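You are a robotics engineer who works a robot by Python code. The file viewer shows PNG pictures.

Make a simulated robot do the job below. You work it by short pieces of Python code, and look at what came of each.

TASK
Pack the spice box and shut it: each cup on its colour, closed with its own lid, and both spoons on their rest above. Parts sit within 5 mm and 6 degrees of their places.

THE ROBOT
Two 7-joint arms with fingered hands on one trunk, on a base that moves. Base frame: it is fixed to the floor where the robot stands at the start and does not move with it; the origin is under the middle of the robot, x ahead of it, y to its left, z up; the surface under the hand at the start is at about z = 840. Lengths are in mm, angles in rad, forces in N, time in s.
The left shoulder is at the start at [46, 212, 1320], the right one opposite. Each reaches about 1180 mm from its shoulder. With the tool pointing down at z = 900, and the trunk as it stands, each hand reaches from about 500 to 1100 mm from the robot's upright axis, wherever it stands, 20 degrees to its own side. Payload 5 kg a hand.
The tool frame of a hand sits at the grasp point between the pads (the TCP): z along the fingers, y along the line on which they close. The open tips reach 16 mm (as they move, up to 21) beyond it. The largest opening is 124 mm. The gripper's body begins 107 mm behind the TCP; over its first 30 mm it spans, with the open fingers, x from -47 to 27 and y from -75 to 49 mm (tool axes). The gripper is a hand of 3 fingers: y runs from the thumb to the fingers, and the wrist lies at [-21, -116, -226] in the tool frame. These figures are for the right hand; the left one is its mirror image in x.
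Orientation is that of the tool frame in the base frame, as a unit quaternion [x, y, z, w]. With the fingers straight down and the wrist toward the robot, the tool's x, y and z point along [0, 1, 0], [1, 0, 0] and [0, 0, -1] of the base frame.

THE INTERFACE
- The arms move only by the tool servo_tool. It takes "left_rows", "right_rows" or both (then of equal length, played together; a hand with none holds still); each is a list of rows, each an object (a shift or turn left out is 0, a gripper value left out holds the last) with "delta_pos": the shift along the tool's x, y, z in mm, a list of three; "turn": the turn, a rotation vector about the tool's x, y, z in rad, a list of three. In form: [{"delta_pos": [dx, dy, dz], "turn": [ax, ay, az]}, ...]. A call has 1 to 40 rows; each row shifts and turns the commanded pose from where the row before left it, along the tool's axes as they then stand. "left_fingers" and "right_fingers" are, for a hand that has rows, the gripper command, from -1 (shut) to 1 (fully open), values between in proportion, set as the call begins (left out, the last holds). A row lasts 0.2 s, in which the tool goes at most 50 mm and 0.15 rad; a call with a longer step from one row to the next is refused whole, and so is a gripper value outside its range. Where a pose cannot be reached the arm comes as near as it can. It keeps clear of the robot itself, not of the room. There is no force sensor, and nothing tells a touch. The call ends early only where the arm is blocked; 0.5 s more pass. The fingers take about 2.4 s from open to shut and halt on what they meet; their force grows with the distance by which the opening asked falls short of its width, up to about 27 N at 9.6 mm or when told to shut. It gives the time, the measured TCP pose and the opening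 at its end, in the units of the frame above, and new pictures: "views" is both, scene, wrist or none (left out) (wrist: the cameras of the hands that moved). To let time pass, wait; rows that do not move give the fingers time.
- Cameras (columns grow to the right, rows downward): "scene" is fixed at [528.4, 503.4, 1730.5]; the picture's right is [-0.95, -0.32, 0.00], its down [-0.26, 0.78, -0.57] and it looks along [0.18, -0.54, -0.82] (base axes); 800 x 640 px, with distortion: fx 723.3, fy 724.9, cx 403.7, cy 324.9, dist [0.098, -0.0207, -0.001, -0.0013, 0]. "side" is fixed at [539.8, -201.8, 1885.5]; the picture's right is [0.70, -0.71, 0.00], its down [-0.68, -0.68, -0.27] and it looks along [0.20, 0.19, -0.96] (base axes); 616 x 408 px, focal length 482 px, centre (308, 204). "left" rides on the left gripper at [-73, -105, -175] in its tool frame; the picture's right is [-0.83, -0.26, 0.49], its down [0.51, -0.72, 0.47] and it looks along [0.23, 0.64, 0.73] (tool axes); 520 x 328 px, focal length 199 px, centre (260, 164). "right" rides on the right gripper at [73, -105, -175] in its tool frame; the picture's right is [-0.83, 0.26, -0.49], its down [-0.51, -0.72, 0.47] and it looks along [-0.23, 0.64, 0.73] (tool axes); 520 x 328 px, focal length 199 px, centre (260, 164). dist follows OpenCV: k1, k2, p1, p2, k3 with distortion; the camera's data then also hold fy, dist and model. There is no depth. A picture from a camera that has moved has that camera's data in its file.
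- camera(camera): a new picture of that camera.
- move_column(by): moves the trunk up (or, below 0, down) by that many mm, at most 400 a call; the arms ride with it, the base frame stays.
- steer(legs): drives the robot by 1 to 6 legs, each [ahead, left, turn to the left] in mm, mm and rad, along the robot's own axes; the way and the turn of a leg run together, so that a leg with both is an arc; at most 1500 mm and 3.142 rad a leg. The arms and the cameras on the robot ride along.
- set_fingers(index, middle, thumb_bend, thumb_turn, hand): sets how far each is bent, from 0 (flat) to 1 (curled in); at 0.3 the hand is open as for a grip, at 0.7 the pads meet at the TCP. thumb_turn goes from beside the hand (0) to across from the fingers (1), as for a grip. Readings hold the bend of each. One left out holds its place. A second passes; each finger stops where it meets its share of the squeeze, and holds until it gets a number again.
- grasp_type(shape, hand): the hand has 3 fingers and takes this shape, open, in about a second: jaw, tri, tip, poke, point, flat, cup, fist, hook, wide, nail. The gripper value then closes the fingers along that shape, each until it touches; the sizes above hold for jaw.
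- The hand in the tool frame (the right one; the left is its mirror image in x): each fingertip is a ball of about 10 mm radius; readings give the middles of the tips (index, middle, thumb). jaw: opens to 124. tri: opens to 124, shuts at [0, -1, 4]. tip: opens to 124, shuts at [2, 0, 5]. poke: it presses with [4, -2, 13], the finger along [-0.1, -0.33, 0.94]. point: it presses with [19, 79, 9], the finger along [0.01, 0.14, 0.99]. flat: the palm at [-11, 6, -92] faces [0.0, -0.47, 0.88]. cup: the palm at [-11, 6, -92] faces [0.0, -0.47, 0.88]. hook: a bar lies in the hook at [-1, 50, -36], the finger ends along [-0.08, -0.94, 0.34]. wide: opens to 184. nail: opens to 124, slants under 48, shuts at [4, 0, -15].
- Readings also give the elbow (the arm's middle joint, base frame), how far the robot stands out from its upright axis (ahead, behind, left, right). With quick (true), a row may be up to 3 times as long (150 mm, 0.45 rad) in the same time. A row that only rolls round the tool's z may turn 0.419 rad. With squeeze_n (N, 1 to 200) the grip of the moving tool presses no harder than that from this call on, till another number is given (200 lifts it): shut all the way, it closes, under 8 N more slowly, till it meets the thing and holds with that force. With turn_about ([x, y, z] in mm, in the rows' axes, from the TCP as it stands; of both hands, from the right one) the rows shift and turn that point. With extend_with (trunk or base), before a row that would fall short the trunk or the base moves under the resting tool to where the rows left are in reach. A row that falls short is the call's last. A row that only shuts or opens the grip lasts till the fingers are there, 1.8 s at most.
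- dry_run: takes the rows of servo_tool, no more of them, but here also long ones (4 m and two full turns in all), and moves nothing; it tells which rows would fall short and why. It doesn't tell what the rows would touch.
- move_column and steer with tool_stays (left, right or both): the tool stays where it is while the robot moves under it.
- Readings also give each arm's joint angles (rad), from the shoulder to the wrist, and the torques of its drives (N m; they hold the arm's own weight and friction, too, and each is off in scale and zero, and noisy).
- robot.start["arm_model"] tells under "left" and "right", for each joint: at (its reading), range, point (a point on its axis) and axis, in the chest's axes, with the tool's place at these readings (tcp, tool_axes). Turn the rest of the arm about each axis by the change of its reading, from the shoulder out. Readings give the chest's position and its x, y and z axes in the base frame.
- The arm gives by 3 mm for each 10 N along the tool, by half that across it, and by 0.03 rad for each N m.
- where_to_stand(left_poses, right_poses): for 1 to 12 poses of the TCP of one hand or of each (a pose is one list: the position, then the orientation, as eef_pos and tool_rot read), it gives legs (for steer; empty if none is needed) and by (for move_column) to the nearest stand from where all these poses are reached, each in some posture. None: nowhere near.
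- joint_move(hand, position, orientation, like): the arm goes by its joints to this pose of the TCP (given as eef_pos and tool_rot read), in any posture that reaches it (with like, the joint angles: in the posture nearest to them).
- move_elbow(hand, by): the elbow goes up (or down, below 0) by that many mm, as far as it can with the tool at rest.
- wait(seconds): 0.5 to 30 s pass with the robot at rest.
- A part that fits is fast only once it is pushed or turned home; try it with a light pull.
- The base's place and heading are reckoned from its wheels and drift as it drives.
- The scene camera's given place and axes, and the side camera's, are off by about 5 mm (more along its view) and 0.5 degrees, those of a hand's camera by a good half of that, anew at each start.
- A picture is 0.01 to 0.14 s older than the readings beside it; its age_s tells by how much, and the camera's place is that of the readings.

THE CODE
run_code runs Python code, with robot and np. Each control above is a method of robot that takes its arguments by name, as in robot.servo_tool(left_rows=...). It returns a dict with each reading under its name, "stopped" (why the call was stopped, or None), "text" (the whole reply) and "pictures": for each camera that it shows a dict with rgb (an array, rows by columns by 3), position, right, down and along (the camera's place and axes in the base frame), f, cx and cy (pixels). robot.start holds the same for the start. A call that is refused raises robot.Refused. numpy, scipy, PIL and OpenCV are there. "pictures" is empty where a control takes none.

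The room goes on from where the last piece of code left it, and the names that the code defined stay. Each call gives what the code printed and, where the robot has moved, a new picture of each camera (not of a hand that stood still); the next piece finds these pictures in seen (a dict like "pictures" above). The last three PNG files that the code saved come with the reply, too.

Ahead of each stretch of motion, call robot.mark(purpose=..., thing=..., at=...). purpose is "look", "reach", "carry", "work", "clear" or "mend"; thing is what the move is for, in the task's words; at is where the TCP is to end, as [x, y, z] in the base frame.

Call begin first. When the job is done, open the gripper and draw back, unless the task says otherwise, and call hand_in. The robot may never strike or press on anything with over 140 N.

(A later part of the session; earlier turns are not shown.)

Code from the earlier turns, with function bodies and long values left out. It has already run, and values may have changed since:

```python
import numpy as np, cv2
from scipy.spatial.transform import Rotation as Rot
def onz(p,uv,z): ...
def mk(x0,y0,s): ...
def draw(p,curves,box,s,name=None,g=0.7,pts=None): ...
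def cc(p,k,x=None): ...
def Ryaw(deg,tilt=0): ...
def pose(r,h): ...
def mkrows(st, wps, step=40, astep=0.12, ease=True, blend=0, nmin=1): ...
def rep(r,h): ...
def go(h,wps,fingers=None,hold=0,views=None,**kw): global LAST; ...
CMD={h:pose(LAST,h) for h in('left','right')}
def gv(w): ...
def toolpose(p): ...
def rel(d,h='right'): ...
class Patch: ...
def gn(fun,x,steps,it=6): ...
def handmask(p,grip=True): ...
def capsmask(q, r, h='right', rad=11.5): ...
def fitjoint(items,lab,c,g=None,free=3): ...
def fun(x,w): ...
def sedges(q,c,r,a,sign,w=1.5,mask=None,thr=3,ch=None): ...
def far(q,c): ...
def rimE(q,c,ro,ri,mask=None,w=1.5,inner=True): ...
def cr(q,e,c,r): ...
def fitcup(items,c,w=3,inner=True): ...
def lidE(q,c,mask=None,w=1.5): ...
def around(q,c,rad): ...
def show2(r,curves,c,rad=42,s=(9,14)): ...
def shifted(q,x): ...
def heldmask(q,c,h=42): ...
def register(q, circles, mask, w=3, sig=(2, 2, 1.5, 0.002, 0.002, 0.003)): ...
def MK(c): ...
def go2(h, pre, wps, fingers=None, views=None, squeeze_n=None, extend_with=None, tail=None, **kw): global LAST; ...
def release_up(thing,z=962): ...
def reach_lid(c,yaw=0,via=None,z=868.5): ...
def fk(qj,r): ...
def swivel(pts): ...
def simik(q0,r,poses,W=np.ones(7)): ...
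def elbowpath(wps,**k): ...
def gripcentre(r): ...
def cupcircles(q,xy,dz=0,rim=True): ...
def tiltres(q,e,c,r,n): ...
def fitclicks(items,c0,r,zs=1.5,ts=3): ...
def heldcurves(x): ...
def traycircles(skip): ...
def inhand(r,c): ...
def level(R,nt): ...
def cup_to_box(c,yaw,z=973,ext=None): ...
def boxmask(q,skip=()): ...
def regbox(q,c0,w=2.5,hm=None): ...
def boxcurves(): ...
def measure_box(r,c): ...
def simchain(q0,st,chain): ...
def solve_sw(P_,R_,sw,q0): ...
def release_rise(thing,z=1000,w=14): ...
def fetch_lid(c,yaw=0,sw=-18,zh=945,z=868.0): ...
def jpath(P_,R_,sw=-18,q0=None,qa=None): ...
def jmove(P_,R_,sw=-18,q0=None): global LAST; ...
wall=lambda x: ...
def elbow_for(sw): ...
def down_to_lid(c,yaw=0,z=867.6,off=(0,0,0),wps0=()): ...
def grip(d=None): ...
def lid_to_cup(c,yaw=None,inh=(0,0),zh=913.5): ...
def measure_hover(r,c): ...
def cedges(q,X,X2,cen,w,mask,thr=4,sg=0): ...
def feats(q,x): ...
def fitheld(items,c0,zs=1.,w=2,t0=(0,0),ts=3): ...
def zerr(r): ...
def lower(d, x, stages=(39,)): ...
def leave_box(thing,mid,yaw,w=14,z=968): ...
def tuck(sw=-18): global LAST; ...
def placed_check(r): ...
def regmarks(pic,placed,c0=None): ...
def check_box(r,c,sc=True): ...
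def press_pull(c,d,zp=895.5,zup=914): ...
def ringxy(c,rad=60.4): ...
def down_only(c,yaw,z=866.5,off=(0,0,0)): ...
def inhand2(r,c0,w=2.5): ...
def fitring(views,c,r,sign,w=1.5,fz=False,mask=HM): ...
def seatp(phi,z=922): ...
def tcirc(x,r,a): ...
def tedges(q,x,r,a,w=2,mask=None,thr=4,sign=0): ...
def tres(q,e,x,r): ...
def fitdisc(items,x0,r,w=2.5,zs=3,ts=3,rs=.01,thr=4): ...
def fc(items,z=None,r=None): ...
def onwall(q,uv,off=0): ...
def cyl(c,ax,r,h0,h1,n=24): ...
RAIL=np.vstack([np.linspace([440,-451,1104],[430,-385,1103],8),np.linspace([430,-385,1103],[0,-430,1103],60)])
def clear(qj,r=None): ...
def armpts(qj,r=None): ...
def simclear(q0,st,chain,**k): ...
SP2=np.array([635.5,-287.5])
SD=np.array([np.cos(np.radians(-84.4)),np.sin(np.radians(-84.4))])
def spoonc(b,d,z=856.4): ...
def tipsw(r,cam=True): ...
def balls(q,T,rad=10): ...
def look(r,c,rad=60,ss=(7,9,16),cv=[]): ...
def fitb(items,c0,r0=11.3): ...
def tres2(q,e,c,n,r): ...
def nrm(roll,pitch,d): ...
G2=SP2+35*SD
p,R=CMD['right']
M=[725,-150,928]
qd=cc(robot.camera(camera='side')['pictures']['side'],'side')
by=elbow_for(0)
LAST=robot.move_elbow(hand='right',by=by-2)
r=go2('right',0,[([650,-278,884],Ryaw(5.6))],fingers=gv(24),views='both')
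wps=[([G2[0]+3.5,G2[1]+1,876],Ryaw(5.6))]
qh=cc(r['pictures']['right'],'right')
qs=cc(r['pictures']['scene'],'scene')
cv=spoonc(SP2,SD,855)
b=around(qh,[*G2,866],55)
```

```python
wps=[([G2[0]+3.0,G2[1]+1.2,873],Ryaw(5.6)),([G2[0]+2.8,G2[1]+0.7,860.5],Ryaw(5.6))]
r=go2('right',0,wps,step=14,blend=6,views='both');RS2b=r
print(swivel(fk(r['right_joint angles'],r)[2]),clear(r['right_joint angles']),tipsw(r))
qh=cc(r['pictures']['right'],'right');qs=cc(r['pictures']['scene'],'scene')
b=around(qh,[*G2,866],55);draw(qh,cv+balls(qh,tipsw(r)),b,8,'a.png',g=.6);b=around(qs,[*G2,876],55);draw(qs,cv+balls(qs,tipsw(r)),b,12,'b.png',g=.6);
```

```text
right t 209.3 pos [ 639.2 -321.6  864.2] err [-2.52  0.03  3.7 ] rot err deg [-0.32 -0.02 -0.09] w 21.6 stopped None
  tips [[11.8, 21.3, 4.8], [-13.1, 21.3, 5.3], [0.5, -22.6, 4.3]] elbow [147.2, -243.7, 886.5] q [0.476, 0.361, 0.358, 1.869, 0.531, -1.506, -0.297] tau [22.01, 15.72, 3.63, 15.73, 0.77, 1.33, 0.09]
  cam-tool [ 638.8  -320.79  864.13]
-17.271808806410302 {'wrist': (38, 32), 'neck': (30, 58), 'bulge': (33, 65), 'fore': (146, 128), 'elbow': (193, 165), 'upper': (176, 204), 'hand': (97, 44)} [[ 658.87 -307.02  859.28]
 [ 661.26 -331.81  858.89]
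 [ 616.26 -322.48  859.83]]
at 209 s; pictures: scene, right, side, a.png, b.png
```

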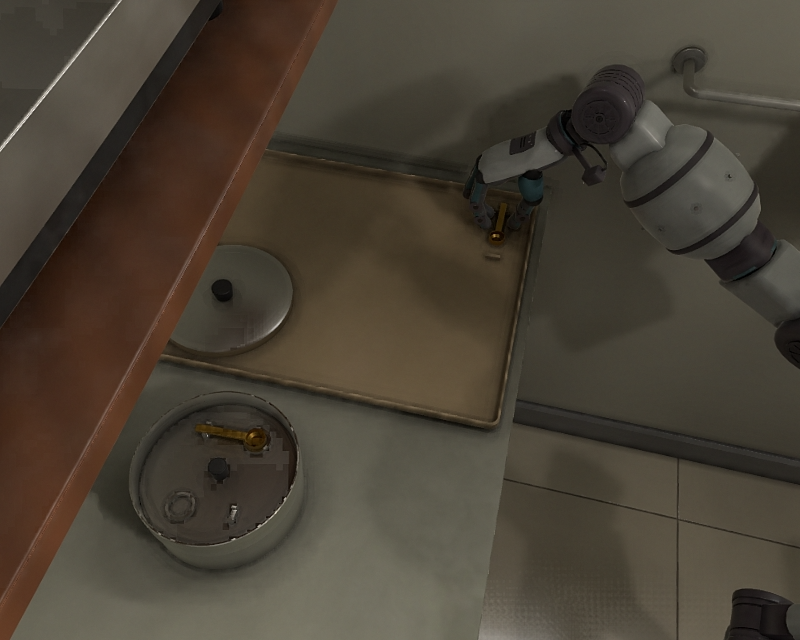

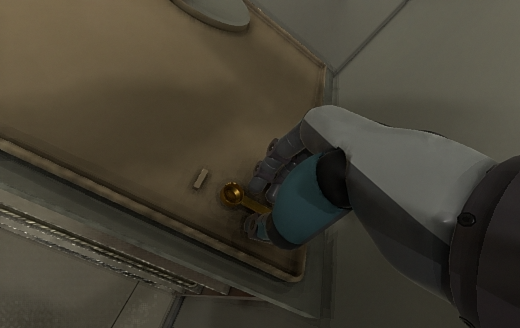

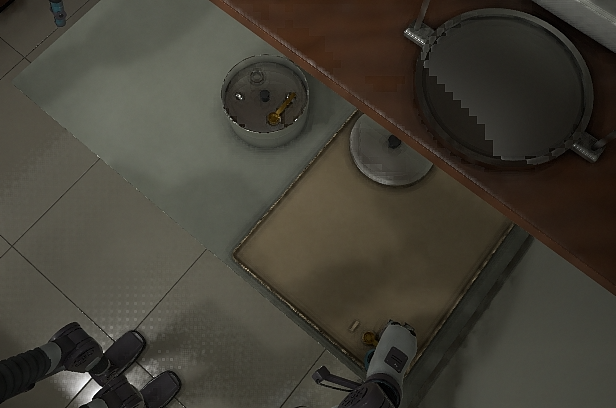

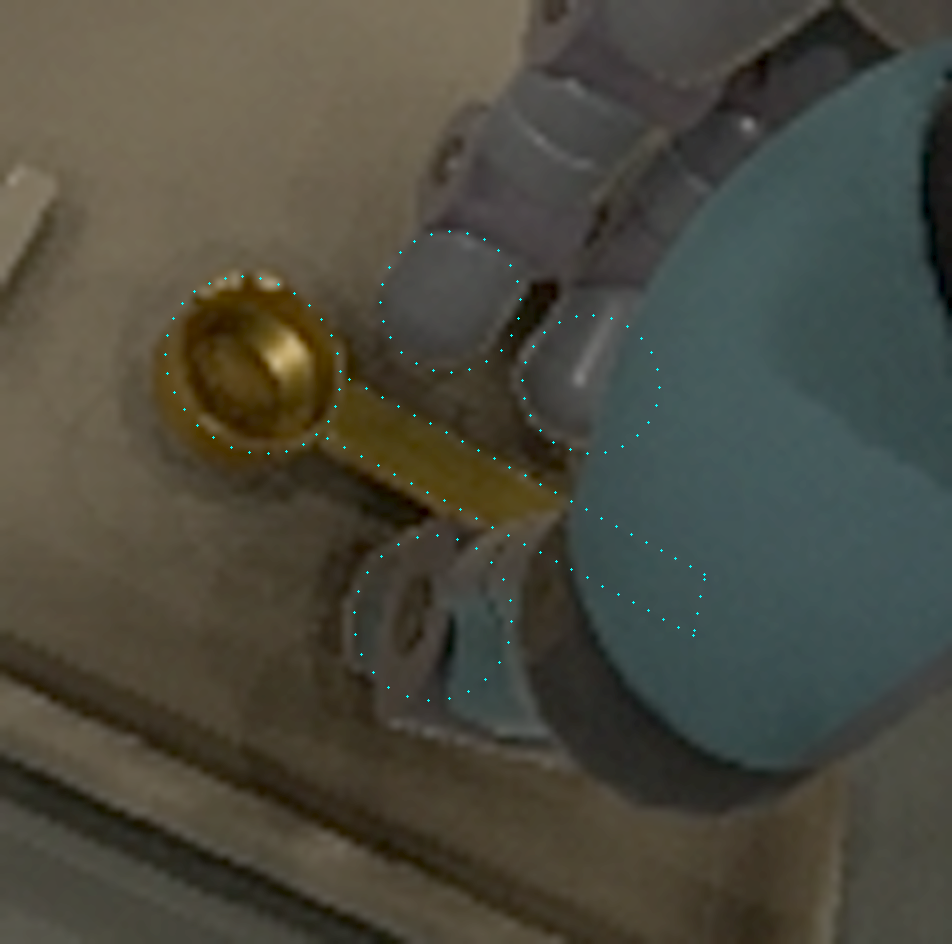

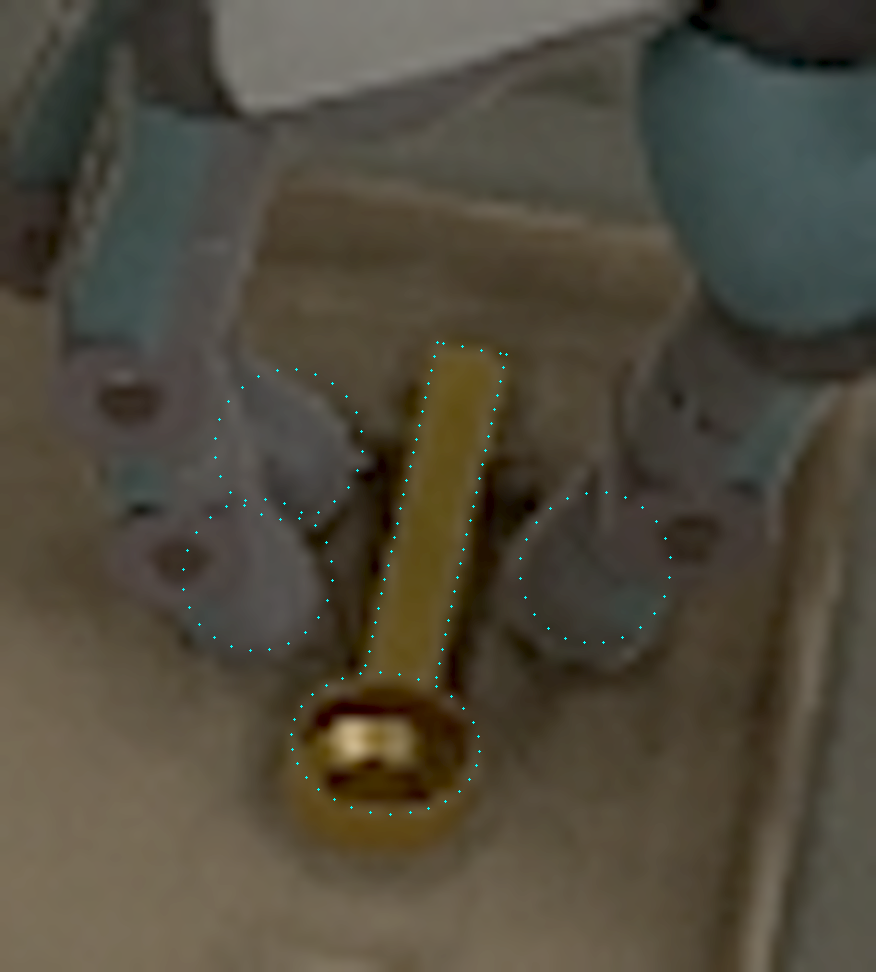

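```python
go('right',[rel([0.2,-1.2,-3.9])],step=6)
r=go('right',[],fingers=-1,hold=3,squeeze_n=4,views='both');RS2c=r
qh=cc(r['pictures']['right'],'right');qs=cc(r['pictures']['scene'],'scene');print(toolpose(r['pictures']['right'])[0],tipsw(r))
b=around(qh,[*G2,866],55);draw(qh,cv+balls(qh,tipsw(r)),b,8,'a.png',g=.6);b=around(qs,[*G2,876],55);draw(qs,cv+balls(qs,tipsw(r)),b,12,'b.png',g=.6);
```

```text
right t 210.0 pos [ 636.6 -322.   860.2] err [-5.32  0.83  3.6 ] rot err deg [-0.25  0.07 -0.09] w 21.9 stopped None
  tips [[11.8, 21.3, 4.8], [-13.1, 21.3, 5.3], [0.1, -23.3, 3.8]] elbow [145.0, -240.8, 886.8] q [0.475, 0.351, 0.367, 1.864, 0.525, -1.504, -0.309] tau [19.23, 17.31, 3.51, 14.5, 0.66, 1.04, 0.18]
right t 211.1 pos [ 636.2 -322.3  860.4] err [-5.72  0.53  3.8 ] rot err deg [-0.17  0.15 -0.09] w 3.8 stopped None
  tips [[12.8, 9.4, 5.1], [-12.0, 10.5, 5.1], [0.4, -16.6, 3.6]] elbow [146.4, -239.9, 883.5] q [0.475, 0.353, 0.367, 1.864, 0.525, -1.508, -0.309] tau [18.88, 15.81, 2.99, 13.35, 0.67, 1.23, 0.11]
[ 636.69 -323.07  861.12] [[ 644.8  -309.44  855.95]
 [ 648.29 -334.02  856.05]
 [ 620.12 -324.29  857.55]]
at 211 s; pictures: scene, right, side, a.png, b.png
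```

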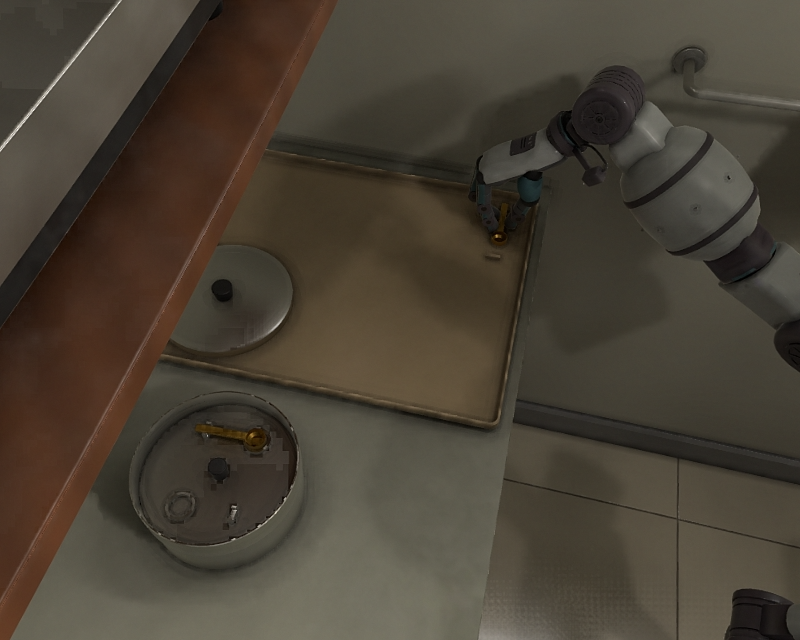

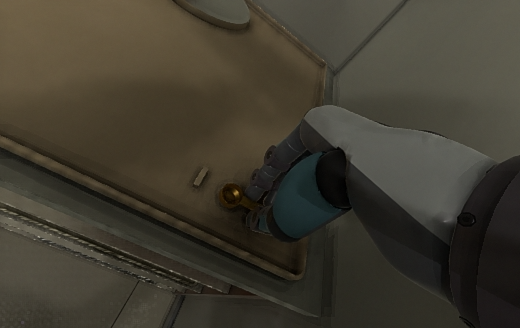

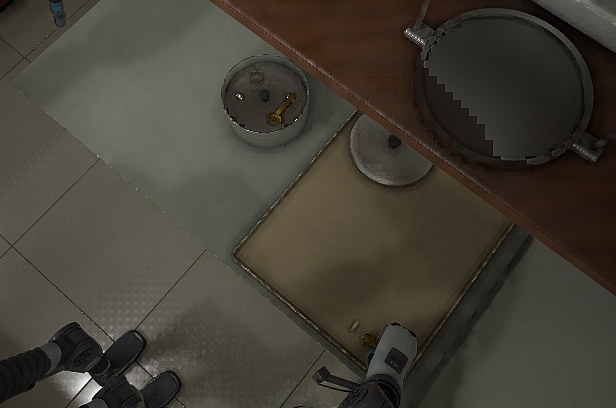

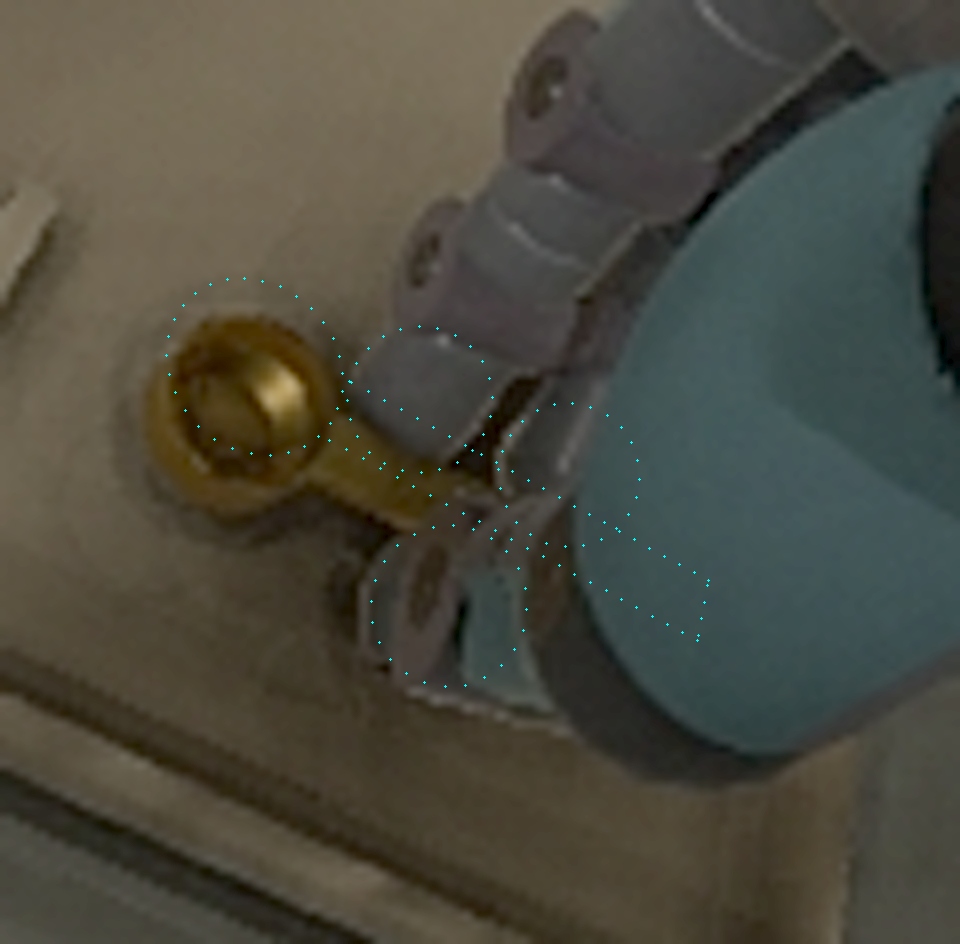

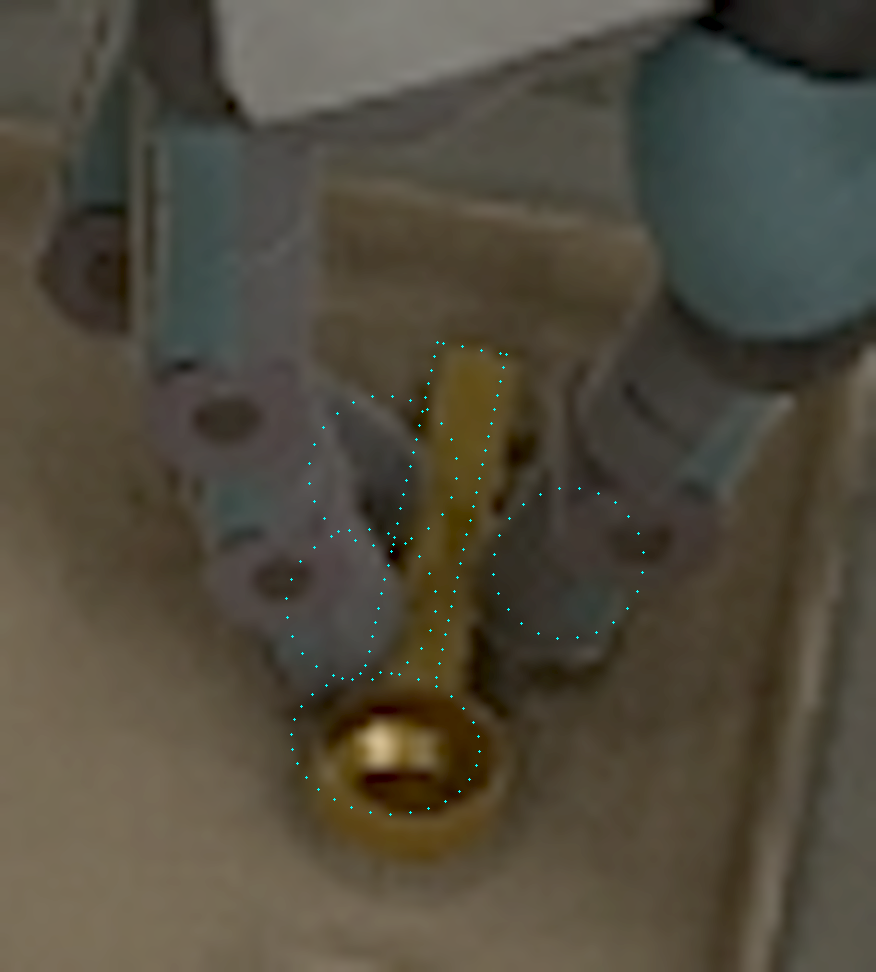

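```python
b=[int(v) for v in around(qh,[*G2,866],55)];g1=mk(b[0],b[1],8);bw=onz(qh,g1(248,402),855);tp,tR=toolpose(r['pictures']['right']);BT=tR.T@(bw-tp);print(bw,BT)
SB=np.array([871.2,286.5])
YB=-82.3;RB=Ryaw(YB);GB=(np.r_[SB,0]-RB@np.r_[BT[:2],0])[:2];print(GB)
p,R=CMD['right']
w1=[(p+[0,0,14],R)]
w2=[(p+[14,55,30],R),([745,0,962],Ryaw(-28)),([*(GB+[-6,-14]),974],Ryaw(YB+4)),([*(GB+[1,0]),960],RB),([*(GB+[1,0]),938],RB)]
simclear(LAST['right_joint angles'],CMD['right'],[('lift',w1+w2[:2])],step=20)
rows,o=mkrows(CMD['right'],w1,step=7,ease=False);r2,o2=mkrows(o[-1],w2,step=44,astep=.13,blend=20);r3,o3=mkrows(o2[-1],[([*(GB+[1,0]),917],RB)],step=10)
d=robot.dry_run(right_rows=rows+r2+r3);print(len(rows),len(r2),d['text'])
```

```text
[ 630.06 -288.96  855.  ] [34.62 -3.28  5.98]
[837.34 278.61]
  lift rail (30, 'bulge') wall (29, 'wrist') swivel 0 q [ 0.79 -0.08 -0.15  1.86 -0.39 -1.78  0.47] elbow [293. -20. 909.]
3 18 every row is in reach
right fingertips at the last pose, as now bent (base frame): [[851.0, 270.0, 913.0], [826.0, 266.0, 913.0], [835.0, 294.0, 914.0]]
at 211 s; pictures: scene, side
```

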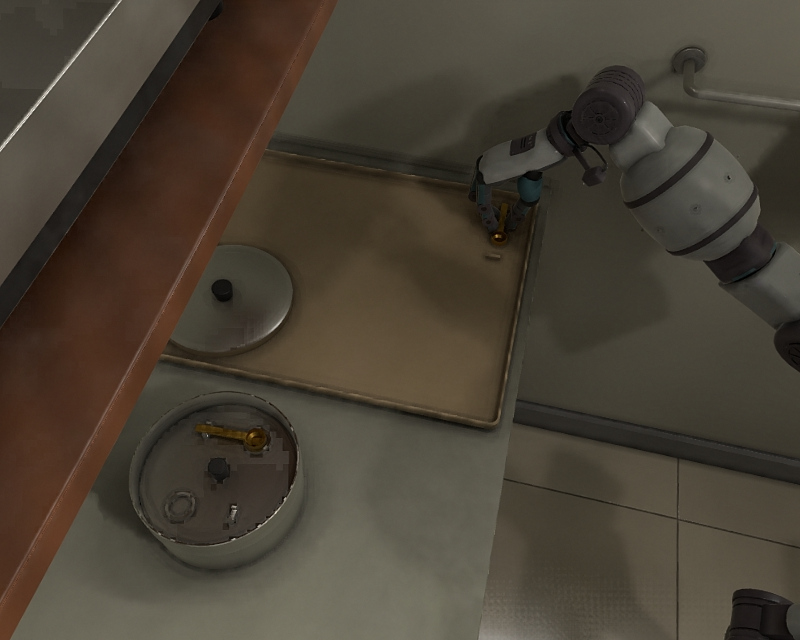

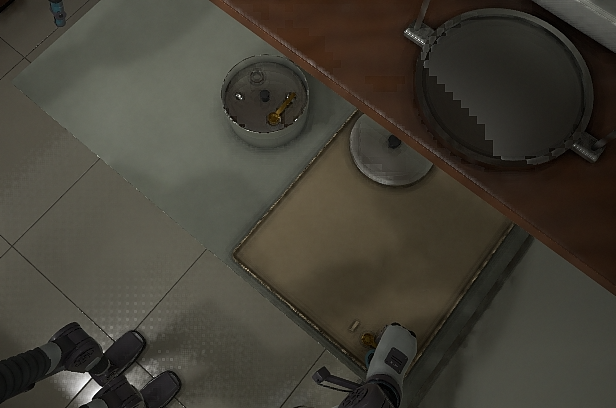

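```python
robot.mark(purpose='carry',thing='second spoon',at=[*GB,922])
r=go2('right',0,w1,step=7,ease=False,tail=[(w2,dict(step=44,astep=.13,blend=20))],views='both');RB1=r
L1=look(r,[*GB,930],ss=(7,9,14))
```

```text
right t 213.3 pos [ 630.4 -312.1  861.7] err [-207.94 -590.71  -76.3 ] rot err deg [ 2.24  0.66 88.2 ] w 4.7 stopped stopped in row 1 (right hand): the arm was blocked; the commanded pose is now the measured one
  tips [[12.8, 9.4, 5.1], [-12.0, 10.5, 5.1], [-0.2, -16.3, 4.6]] elbow [109.8, -353.9, 941.1] q [0.398, 0.635, 0.154, 1.881, 0.714, -1.367, -0.024] tau [32.51, 29.12, 12.28, 19.75, -0.56, 1.26, 0.02]
time: 213.3
left_eef_pos: [700.2, 594.2, 1043.9]
left_tool_rot: [0.707, 0.707, 0.001, 0.0]
left_width: 123.6
left_shape: jaw
left_bend: [0.3, 0.3, 0.3, 0.97]
left_fingertips: [[-8.7, 71.0, 3.7], [15.9, 71.6, 5.6], [0.5, -72.3, 3.2]]
left_joint angles: [0.754, 0.773, 0.0, 1.89, 0.749, -1.581, 0.222]
left_joint torques: [15.56, 17.45, 16.68, 5.37, -1.03, 1.28, -0.16]
left_elbow: [221.7, 692.3, 1020.3]
right_eef_pos: [630.4, -312.1, 861.7]
right_tool_rot: [0.67, 0.743, -0.004, -0.018]
right_width: 4.7
right_shape: tri
right_bend: [0.7, 0.69, 0.68, 1.0]
right_fingertips: [[12.8, 9.4, 5.1], [-12.0, 10.5, 5.1], [-0.2, -16.3, 4.6]]
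right_joint angles: [0.398, 0.635, 0.154, 1.881, 0.714, -1.367, -0.024]
right_joint torques: [32.51, 29.12, 12.28, 19.75, -0.56, 1.26, 0.02]
right_elbow: [109.8, -353.9, 941.1]
right joints allow a turn about the tool's z of: [4.189, -3.316]
trunk travel left (down, up): [-504.0, 59.0]
robot x, y, heading: [-1.6, 146.7, -0.004]
stands out: [793.0, 260.0, 633.0, 589.0]
chest position: [28.2, 144.3, 1324.7]
chest axes: [[0.9469, -0.001, -0.3216], [0.0018, 1.0, 0.0022], [0.3216, -0.0026, 0.9469]]
stopped in row 1 (right hand): the arm was blocked; the commanded pose is now the measured one
  cam-tool [ 629.87 -311.07  860.53]
[0, 0, 11, -161] 7
[143, 442, 264, 567] 9
[217, 52, 275, 116] 14
at 213 s; pictures: scene, right, side, a.png, b.png, c.png
```

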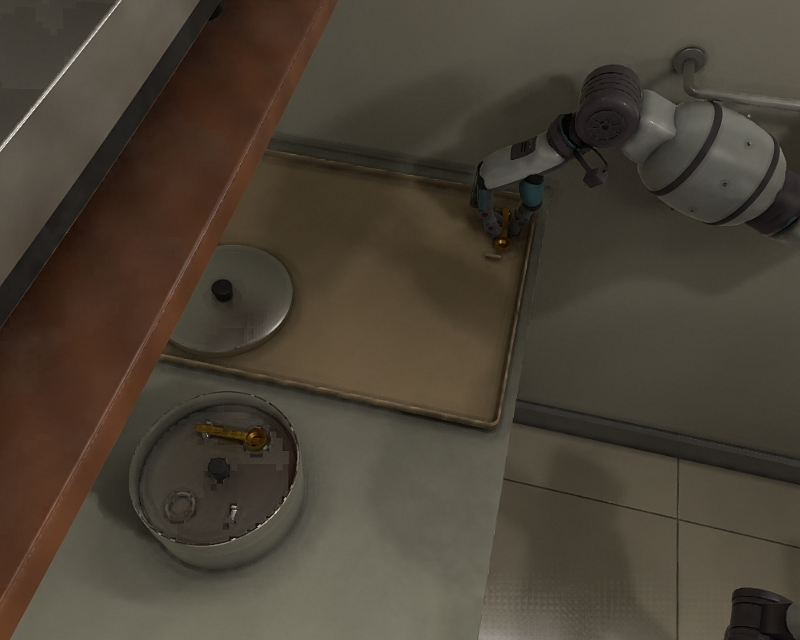

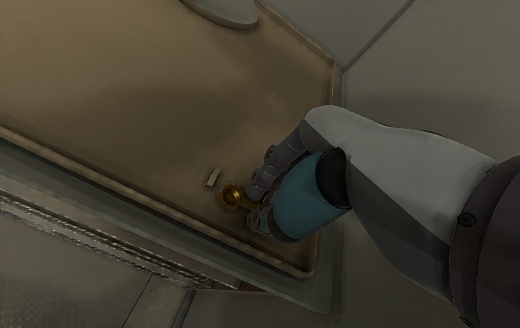

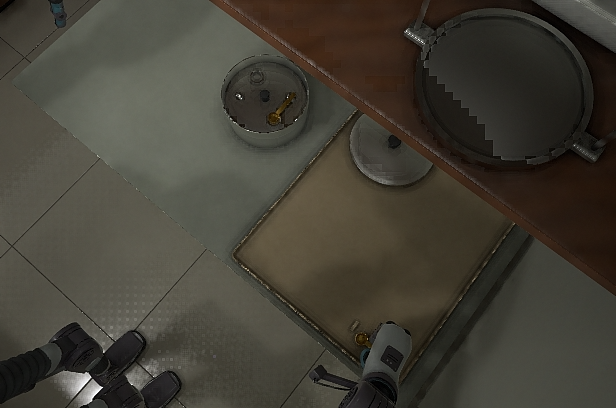

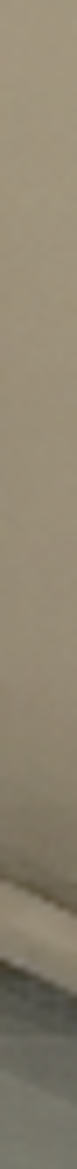

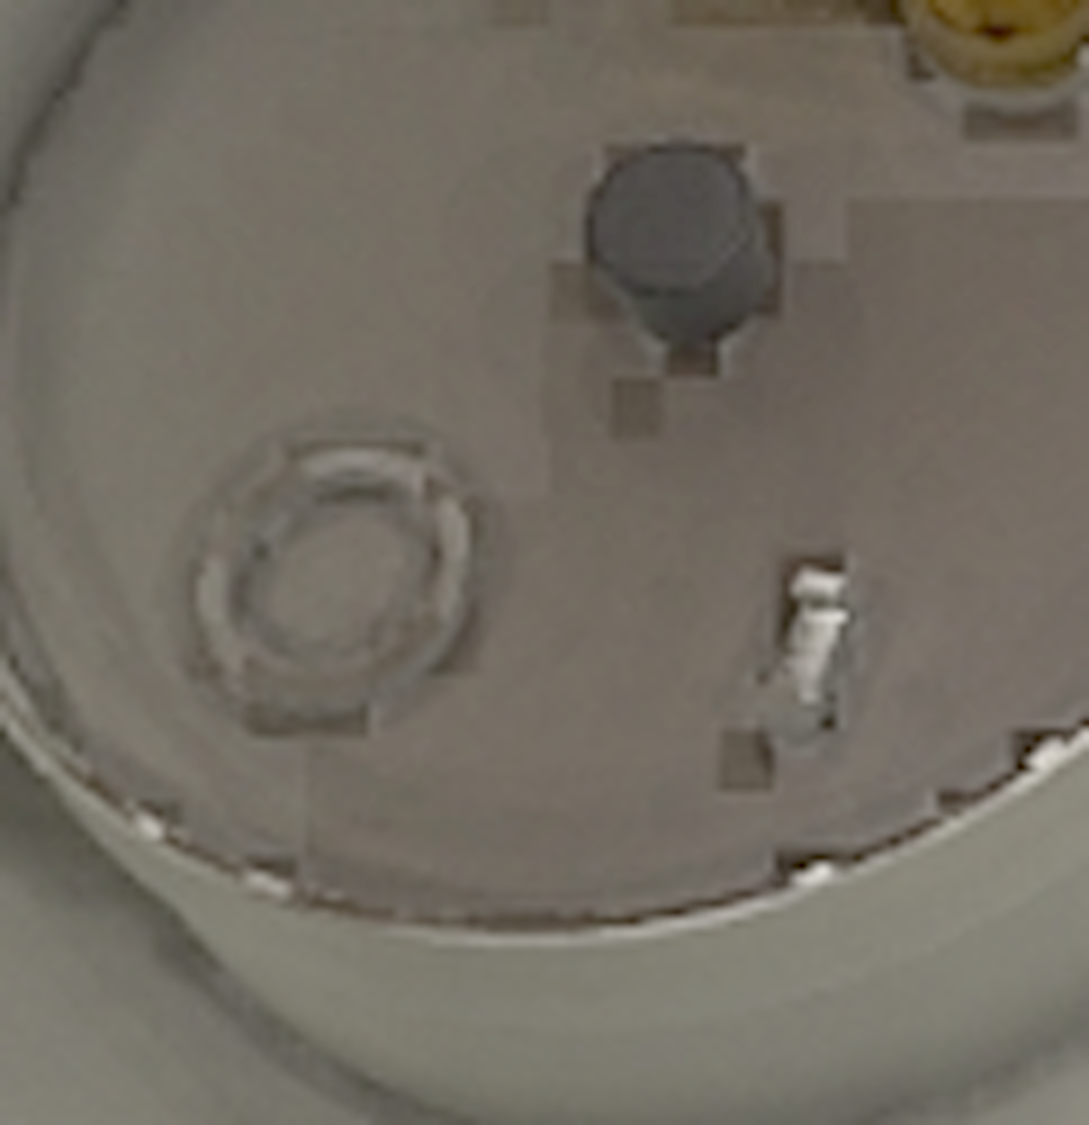

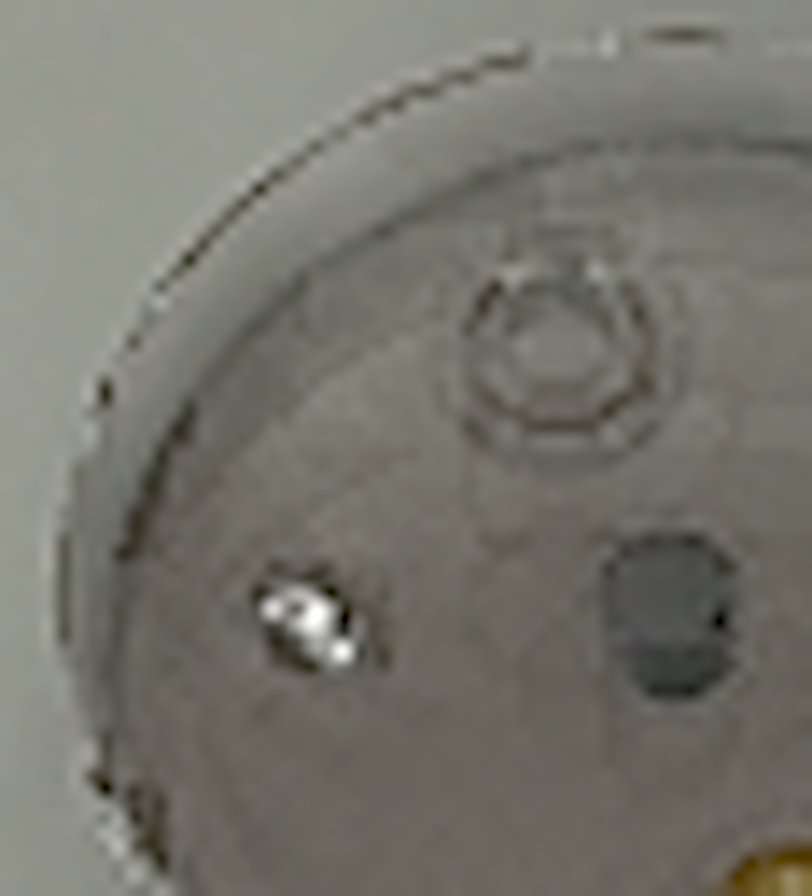

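```python
CMD['right']=pose(r,'right');print(swivel(fk(r['right_joint angles'],r)[2]),clear(r['right_joint angles'],r))
robot.mark(purpose='mend',thing='second spoon',at=list(CMD['right'][0]))
LAST=robot.move_elbow(hand='right',by=-58);rep(LAST,'right');print(LAST['stopped'],swivel(fk(LAST['right_joint angles'],LAST)[2]),clear(LAST['right_joint angles']),LAST['chest position'])
```

```text
-38.2237834235757 {'wrist': (45, 45), 'neck': (6, 48), 'bulge': (4, 29), 'fore': (79, 56), 'elbow': (95, 58), 'upper': (84, 116), 'hand': (96, 49)}
right t 214.5 pos [ 631.5 -310.1  860.6] err [ 1.1  2.  -1.1] rot err deg [ 0.02 -0.32 -0.08] w 5.2 stopped None
  tips [[12.0, 9.6, 5.2], [-12.5, 12.7, 4.7], [-0.2, -16.3, 4.6]] elbow [151.2, -234.3, 880.8] q [0.485, 0.339, 0.367, 1.88, 0.527, -1.553, -0.297] tau [21.11, 16.19, 3.16, 15.2, 0.58, 0.9, 0.07]
None -15.799867505320716 {'wrist': (39, 36), 'neck': (32, 63), 'bulge': (37, 71), 'fore': (153, 136), 'elbow': (201, 173), 'upper': (182, 211), 'hand': (97, 49)} [30.6, 147.6, 1324.5]
at 215 s; pictures: scene, left, side
```

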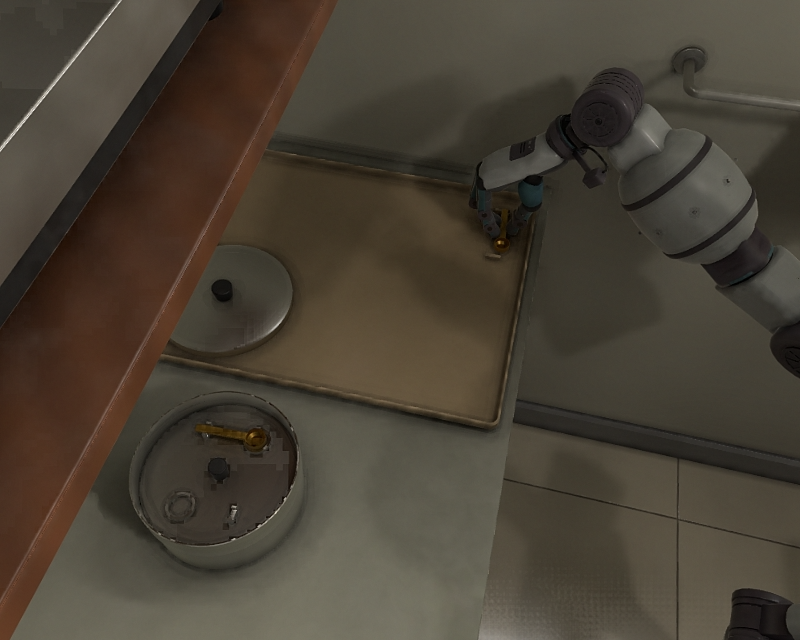

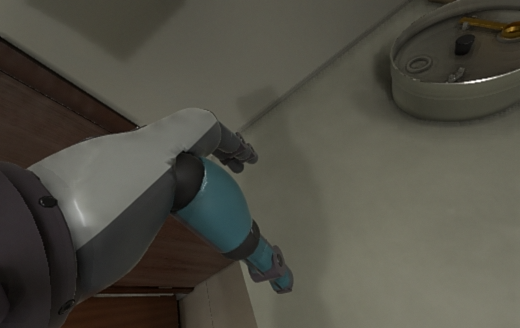

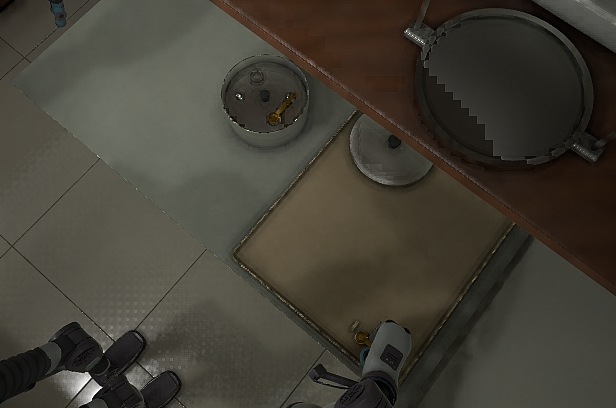

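```python
ph=robot.camera(camera='right')['pictures']['right'];qh=cc(ph,'right');qs=cc(robot.camera(camera='scene')['pictures']['scene'],'scene');tp,tR=toolpose(ph)
print(tp,np.degrees(Rot.from_matrix(tR@Ryaw(5.6).T).as_rotvec()),np.degrees(Rot.from_matrix(CMD['right'][1]@Ryaw(5.6).T).as_rotvec()))
draw(qh,[],(205,160,305,250),10,'a.png',g=.55);draw(qs,[],(465,190,540,270),13,'b.png',g=.55)
q0_=cc(RS2c['pictures']['right'],'right');draw(q0_,[],(205,160,305,250),10,'c.png',g=.55)
for P_,yw in(([700,-180,915],5.6),([740,-100,935],5.6),([770,-30,950],0),([790,40,965],0),([800,90,970],-10)):
    q1_,st1=simclear(LAST['right_joint angles'],CMD['right'],[(str(P_),[(CMD['right'][0]+[12,55,28],Ryaw(5.6)),(P_,Ryaw(yw))])],step=20)
    qq=q1_;o=[]
    for sw in(-20,-30,-40,-50,-60,-70,-80,-90):
        qq=solve_sw(st1[0],st1[1],sw,qq);c=clear(qq);o.append((sw,min(v[0] for v in c.values()),min(v[1] for v in c.values())))
    print('     ',o)
```

```text
[ 630.84 -309.6   860.83] [1.13 1.67 0.3 ] [1.05 1.83 0.31]
  [700, -180, 915] rail (33, 'neck') wall (43, 'wrist') swivel -10 q [ 0.64  0.23  0.15  1.92  0.32 -1.62 -0.13] elbow [ 225. -179.  887.]
      [(-20, 95, 154), (-30, 69, 112), (-40, 42, 58), (-50, 14, 12), (-60, -7, -25), (-70, -5, -53), (-80, -4, -70), (-90, 3, -75)]
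  [740, -100, 935] rail (33, 'neck') wall (44, 'wrist') swivel -8 q [ 0.74  0.15  0.02  1.88  0.21 -1.64 -0.05] elbow [ 270. -137.  898.]
      [(-20, 152, 193), (-30, 123, 133), (-40, 80, 80), (-50, 27, 35), (-60, -4, -1), (-70, -3, -25), (-80, 5, -38), (-90, 49, -39)]
  [770, -30, 950] rail (33, 'neck') wall (44, 'wrist') swivel -5 q [ 0.81  0.05 -0.07  1.82  0.04 -1.65  0.08] elbow [301. -87. 911.]
      [(-20, 200, 224), (-30, 151, 165), (-40, 99, 113), (-50, 40, 70), (-60, -5, 37), (-70, 0, 15), (-80, 9, 5), (-90, 66, 6)]
  [790, 40, 965] rail (33, 'neck') wall (44, 'wrist') swivel -4 q [ 0.87 -0.02 -0.16  1.76 -0.04 -1.65  0.15] elbow [325. -48. 926.]
      [(-20, 220, 255), (-30, 172, 199), (-40, 116, 149), (-50, 55, 109), (-60, 2, 78), (-70, 6, 58), (-80, 19, 50), (-90, 83, 53)]
  [800, 90, 970] rail (34, 'neck') wall (44, 'wrist') swivel -1 q [ 0.9  -0.12 -0.21  1.7  -0.23 -1.67  0.32] elbow [334.  -1. 937.]
      [(-20, 245, 290), (-30, 199, 236), (-40, 142, 190), (-50, 85, 152), (-60, 50, 124), (-70, 54, 106), (-80, 54, 100), (-90, 101, 102)]
at 215 s; pictures: a.png, b.png, c.png
```

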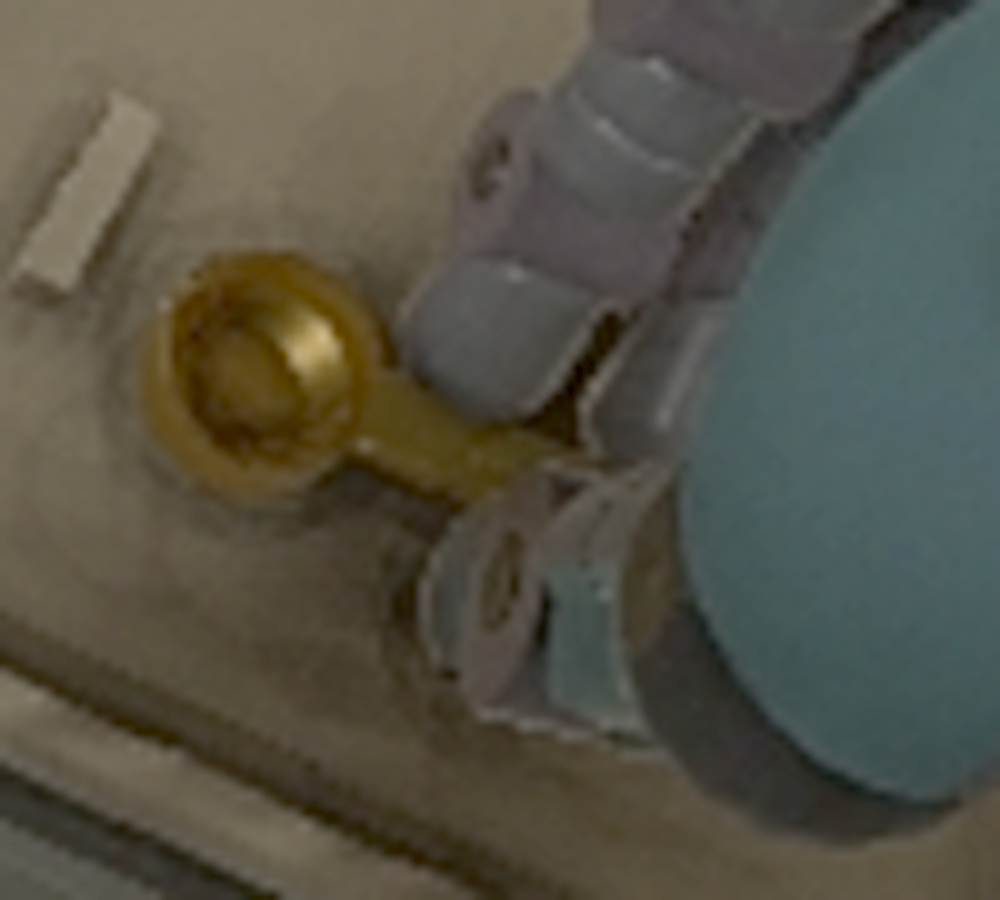

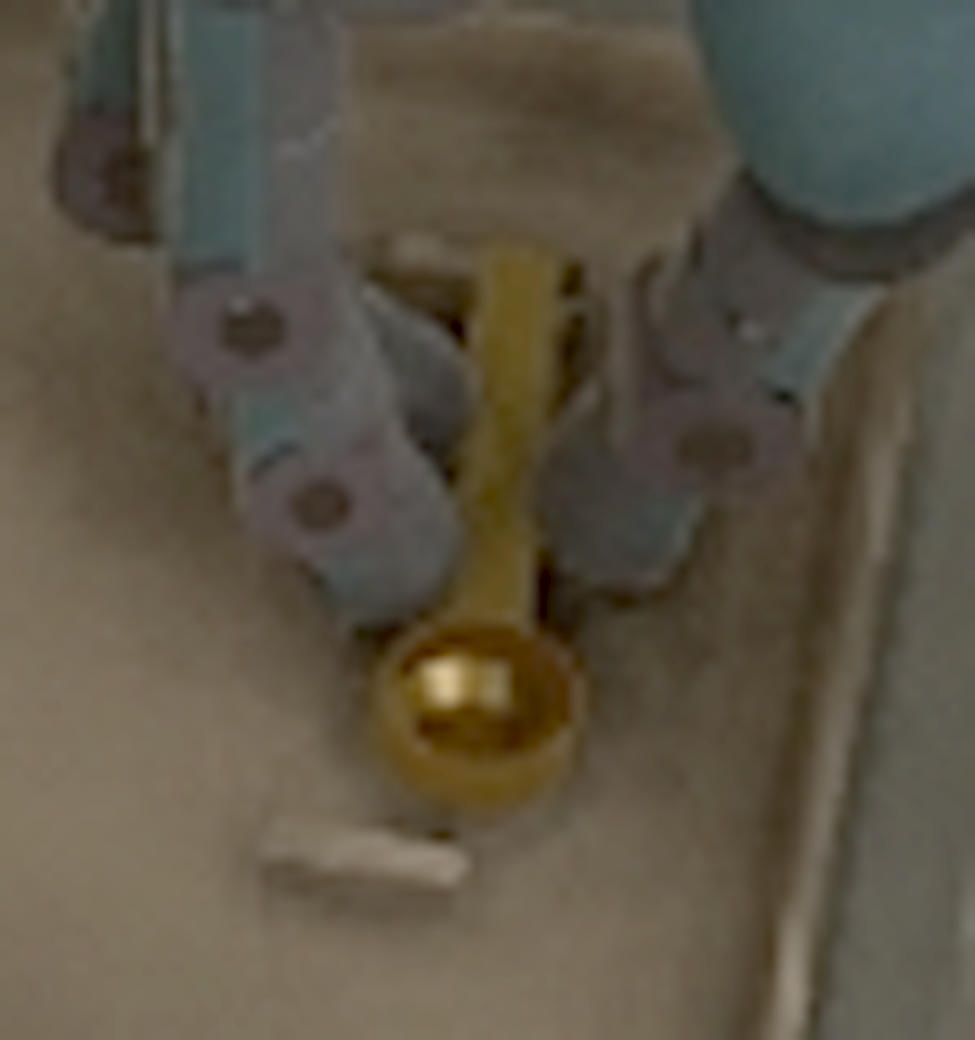

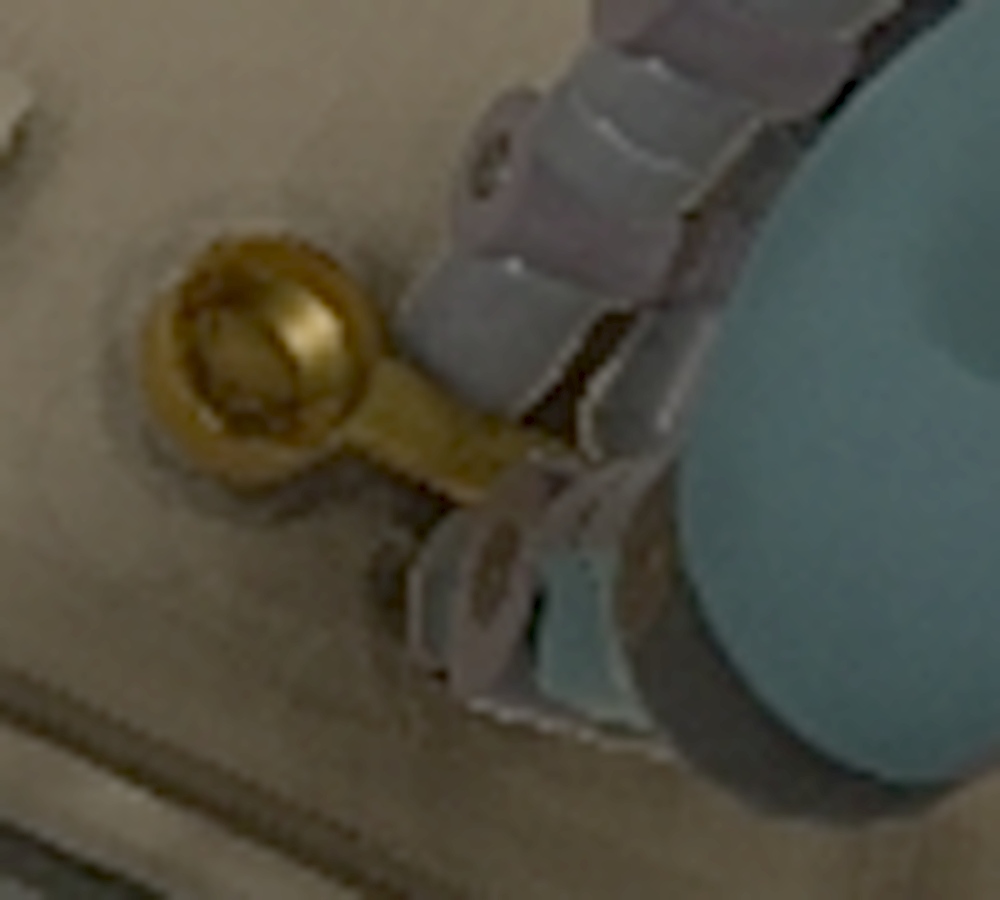

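```python
p,R=CMD['right'];RT=Ryaw(5.9).T@R
robot.mark(purpose='carry',thing='second spoon',at=[*GB,922])
r=go2('right',0,[(p+[0,0,14],R)],step=7,ease=False,tail=[([(p+[16,55,30],R),([715,-150,918],R)],dict(step=36,blend=15))],views='both');RB0=r
if r['stopped']: CMD['right']=pose(r,'right')
print(swivel(fk(r['right_joint angles'],r)[2]),clear(r['right_joint angles'],r))
qh=cc(r['pictures']['right'],'right');qs=cc(r['pictures']['scene'],'scene');tp,tR=toolpose(r['pictures']['right'])
draw(qh,[],(205,160,305,250),10,'a.png',g=.55);b=[int(v) for v in around(qs,tp+[0,0,10],55)];print(b);draw(qs,[],b,12,'b.png',g=.55)
qd=cc(robot.camera(camera='side')['pictures']['side'],'side');b=[int(v) for v in around(qd,tp+[0,0,10],55)];print(b);draw(qd,[],b,16,'c.png',g=.55);
```

```text
right t 217.2 pos [ 716.3 -148.9  915.3] err [ 1.3  1.1 -2.7] rot err deg [-0.32 -0.02  0.09] w 5.2 stopped None
  tips [[12.0, 9.6, 5.2], [-12.5, 12.7, 4.7], [-0.2, -16.3, 4.6]] elbow [246.1, -175.5, 895.5] q [0.688, 0.225, 0.079, 1.88, 0.312, -1.635, -0.077] tau [27.03, 8.11, 2.52, 15.93, 0.57, 1.27, 0.1]
  cam-tool [ 715.71 -149.75  916.78]
-10.860794288804057 {'wrist': (199, 198), 'neck': (177, 206), 'bulge': (139, 194), 'fore': (194, 227), 'elbow': (229, 232), 'upper': (214, 256), 'hand': (232, 204)}
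[385, 215, 463, 305]
[321, 227, 378, 286]
at 217 s; pictures: scene, right, side, a.png, b.png, c.png
```

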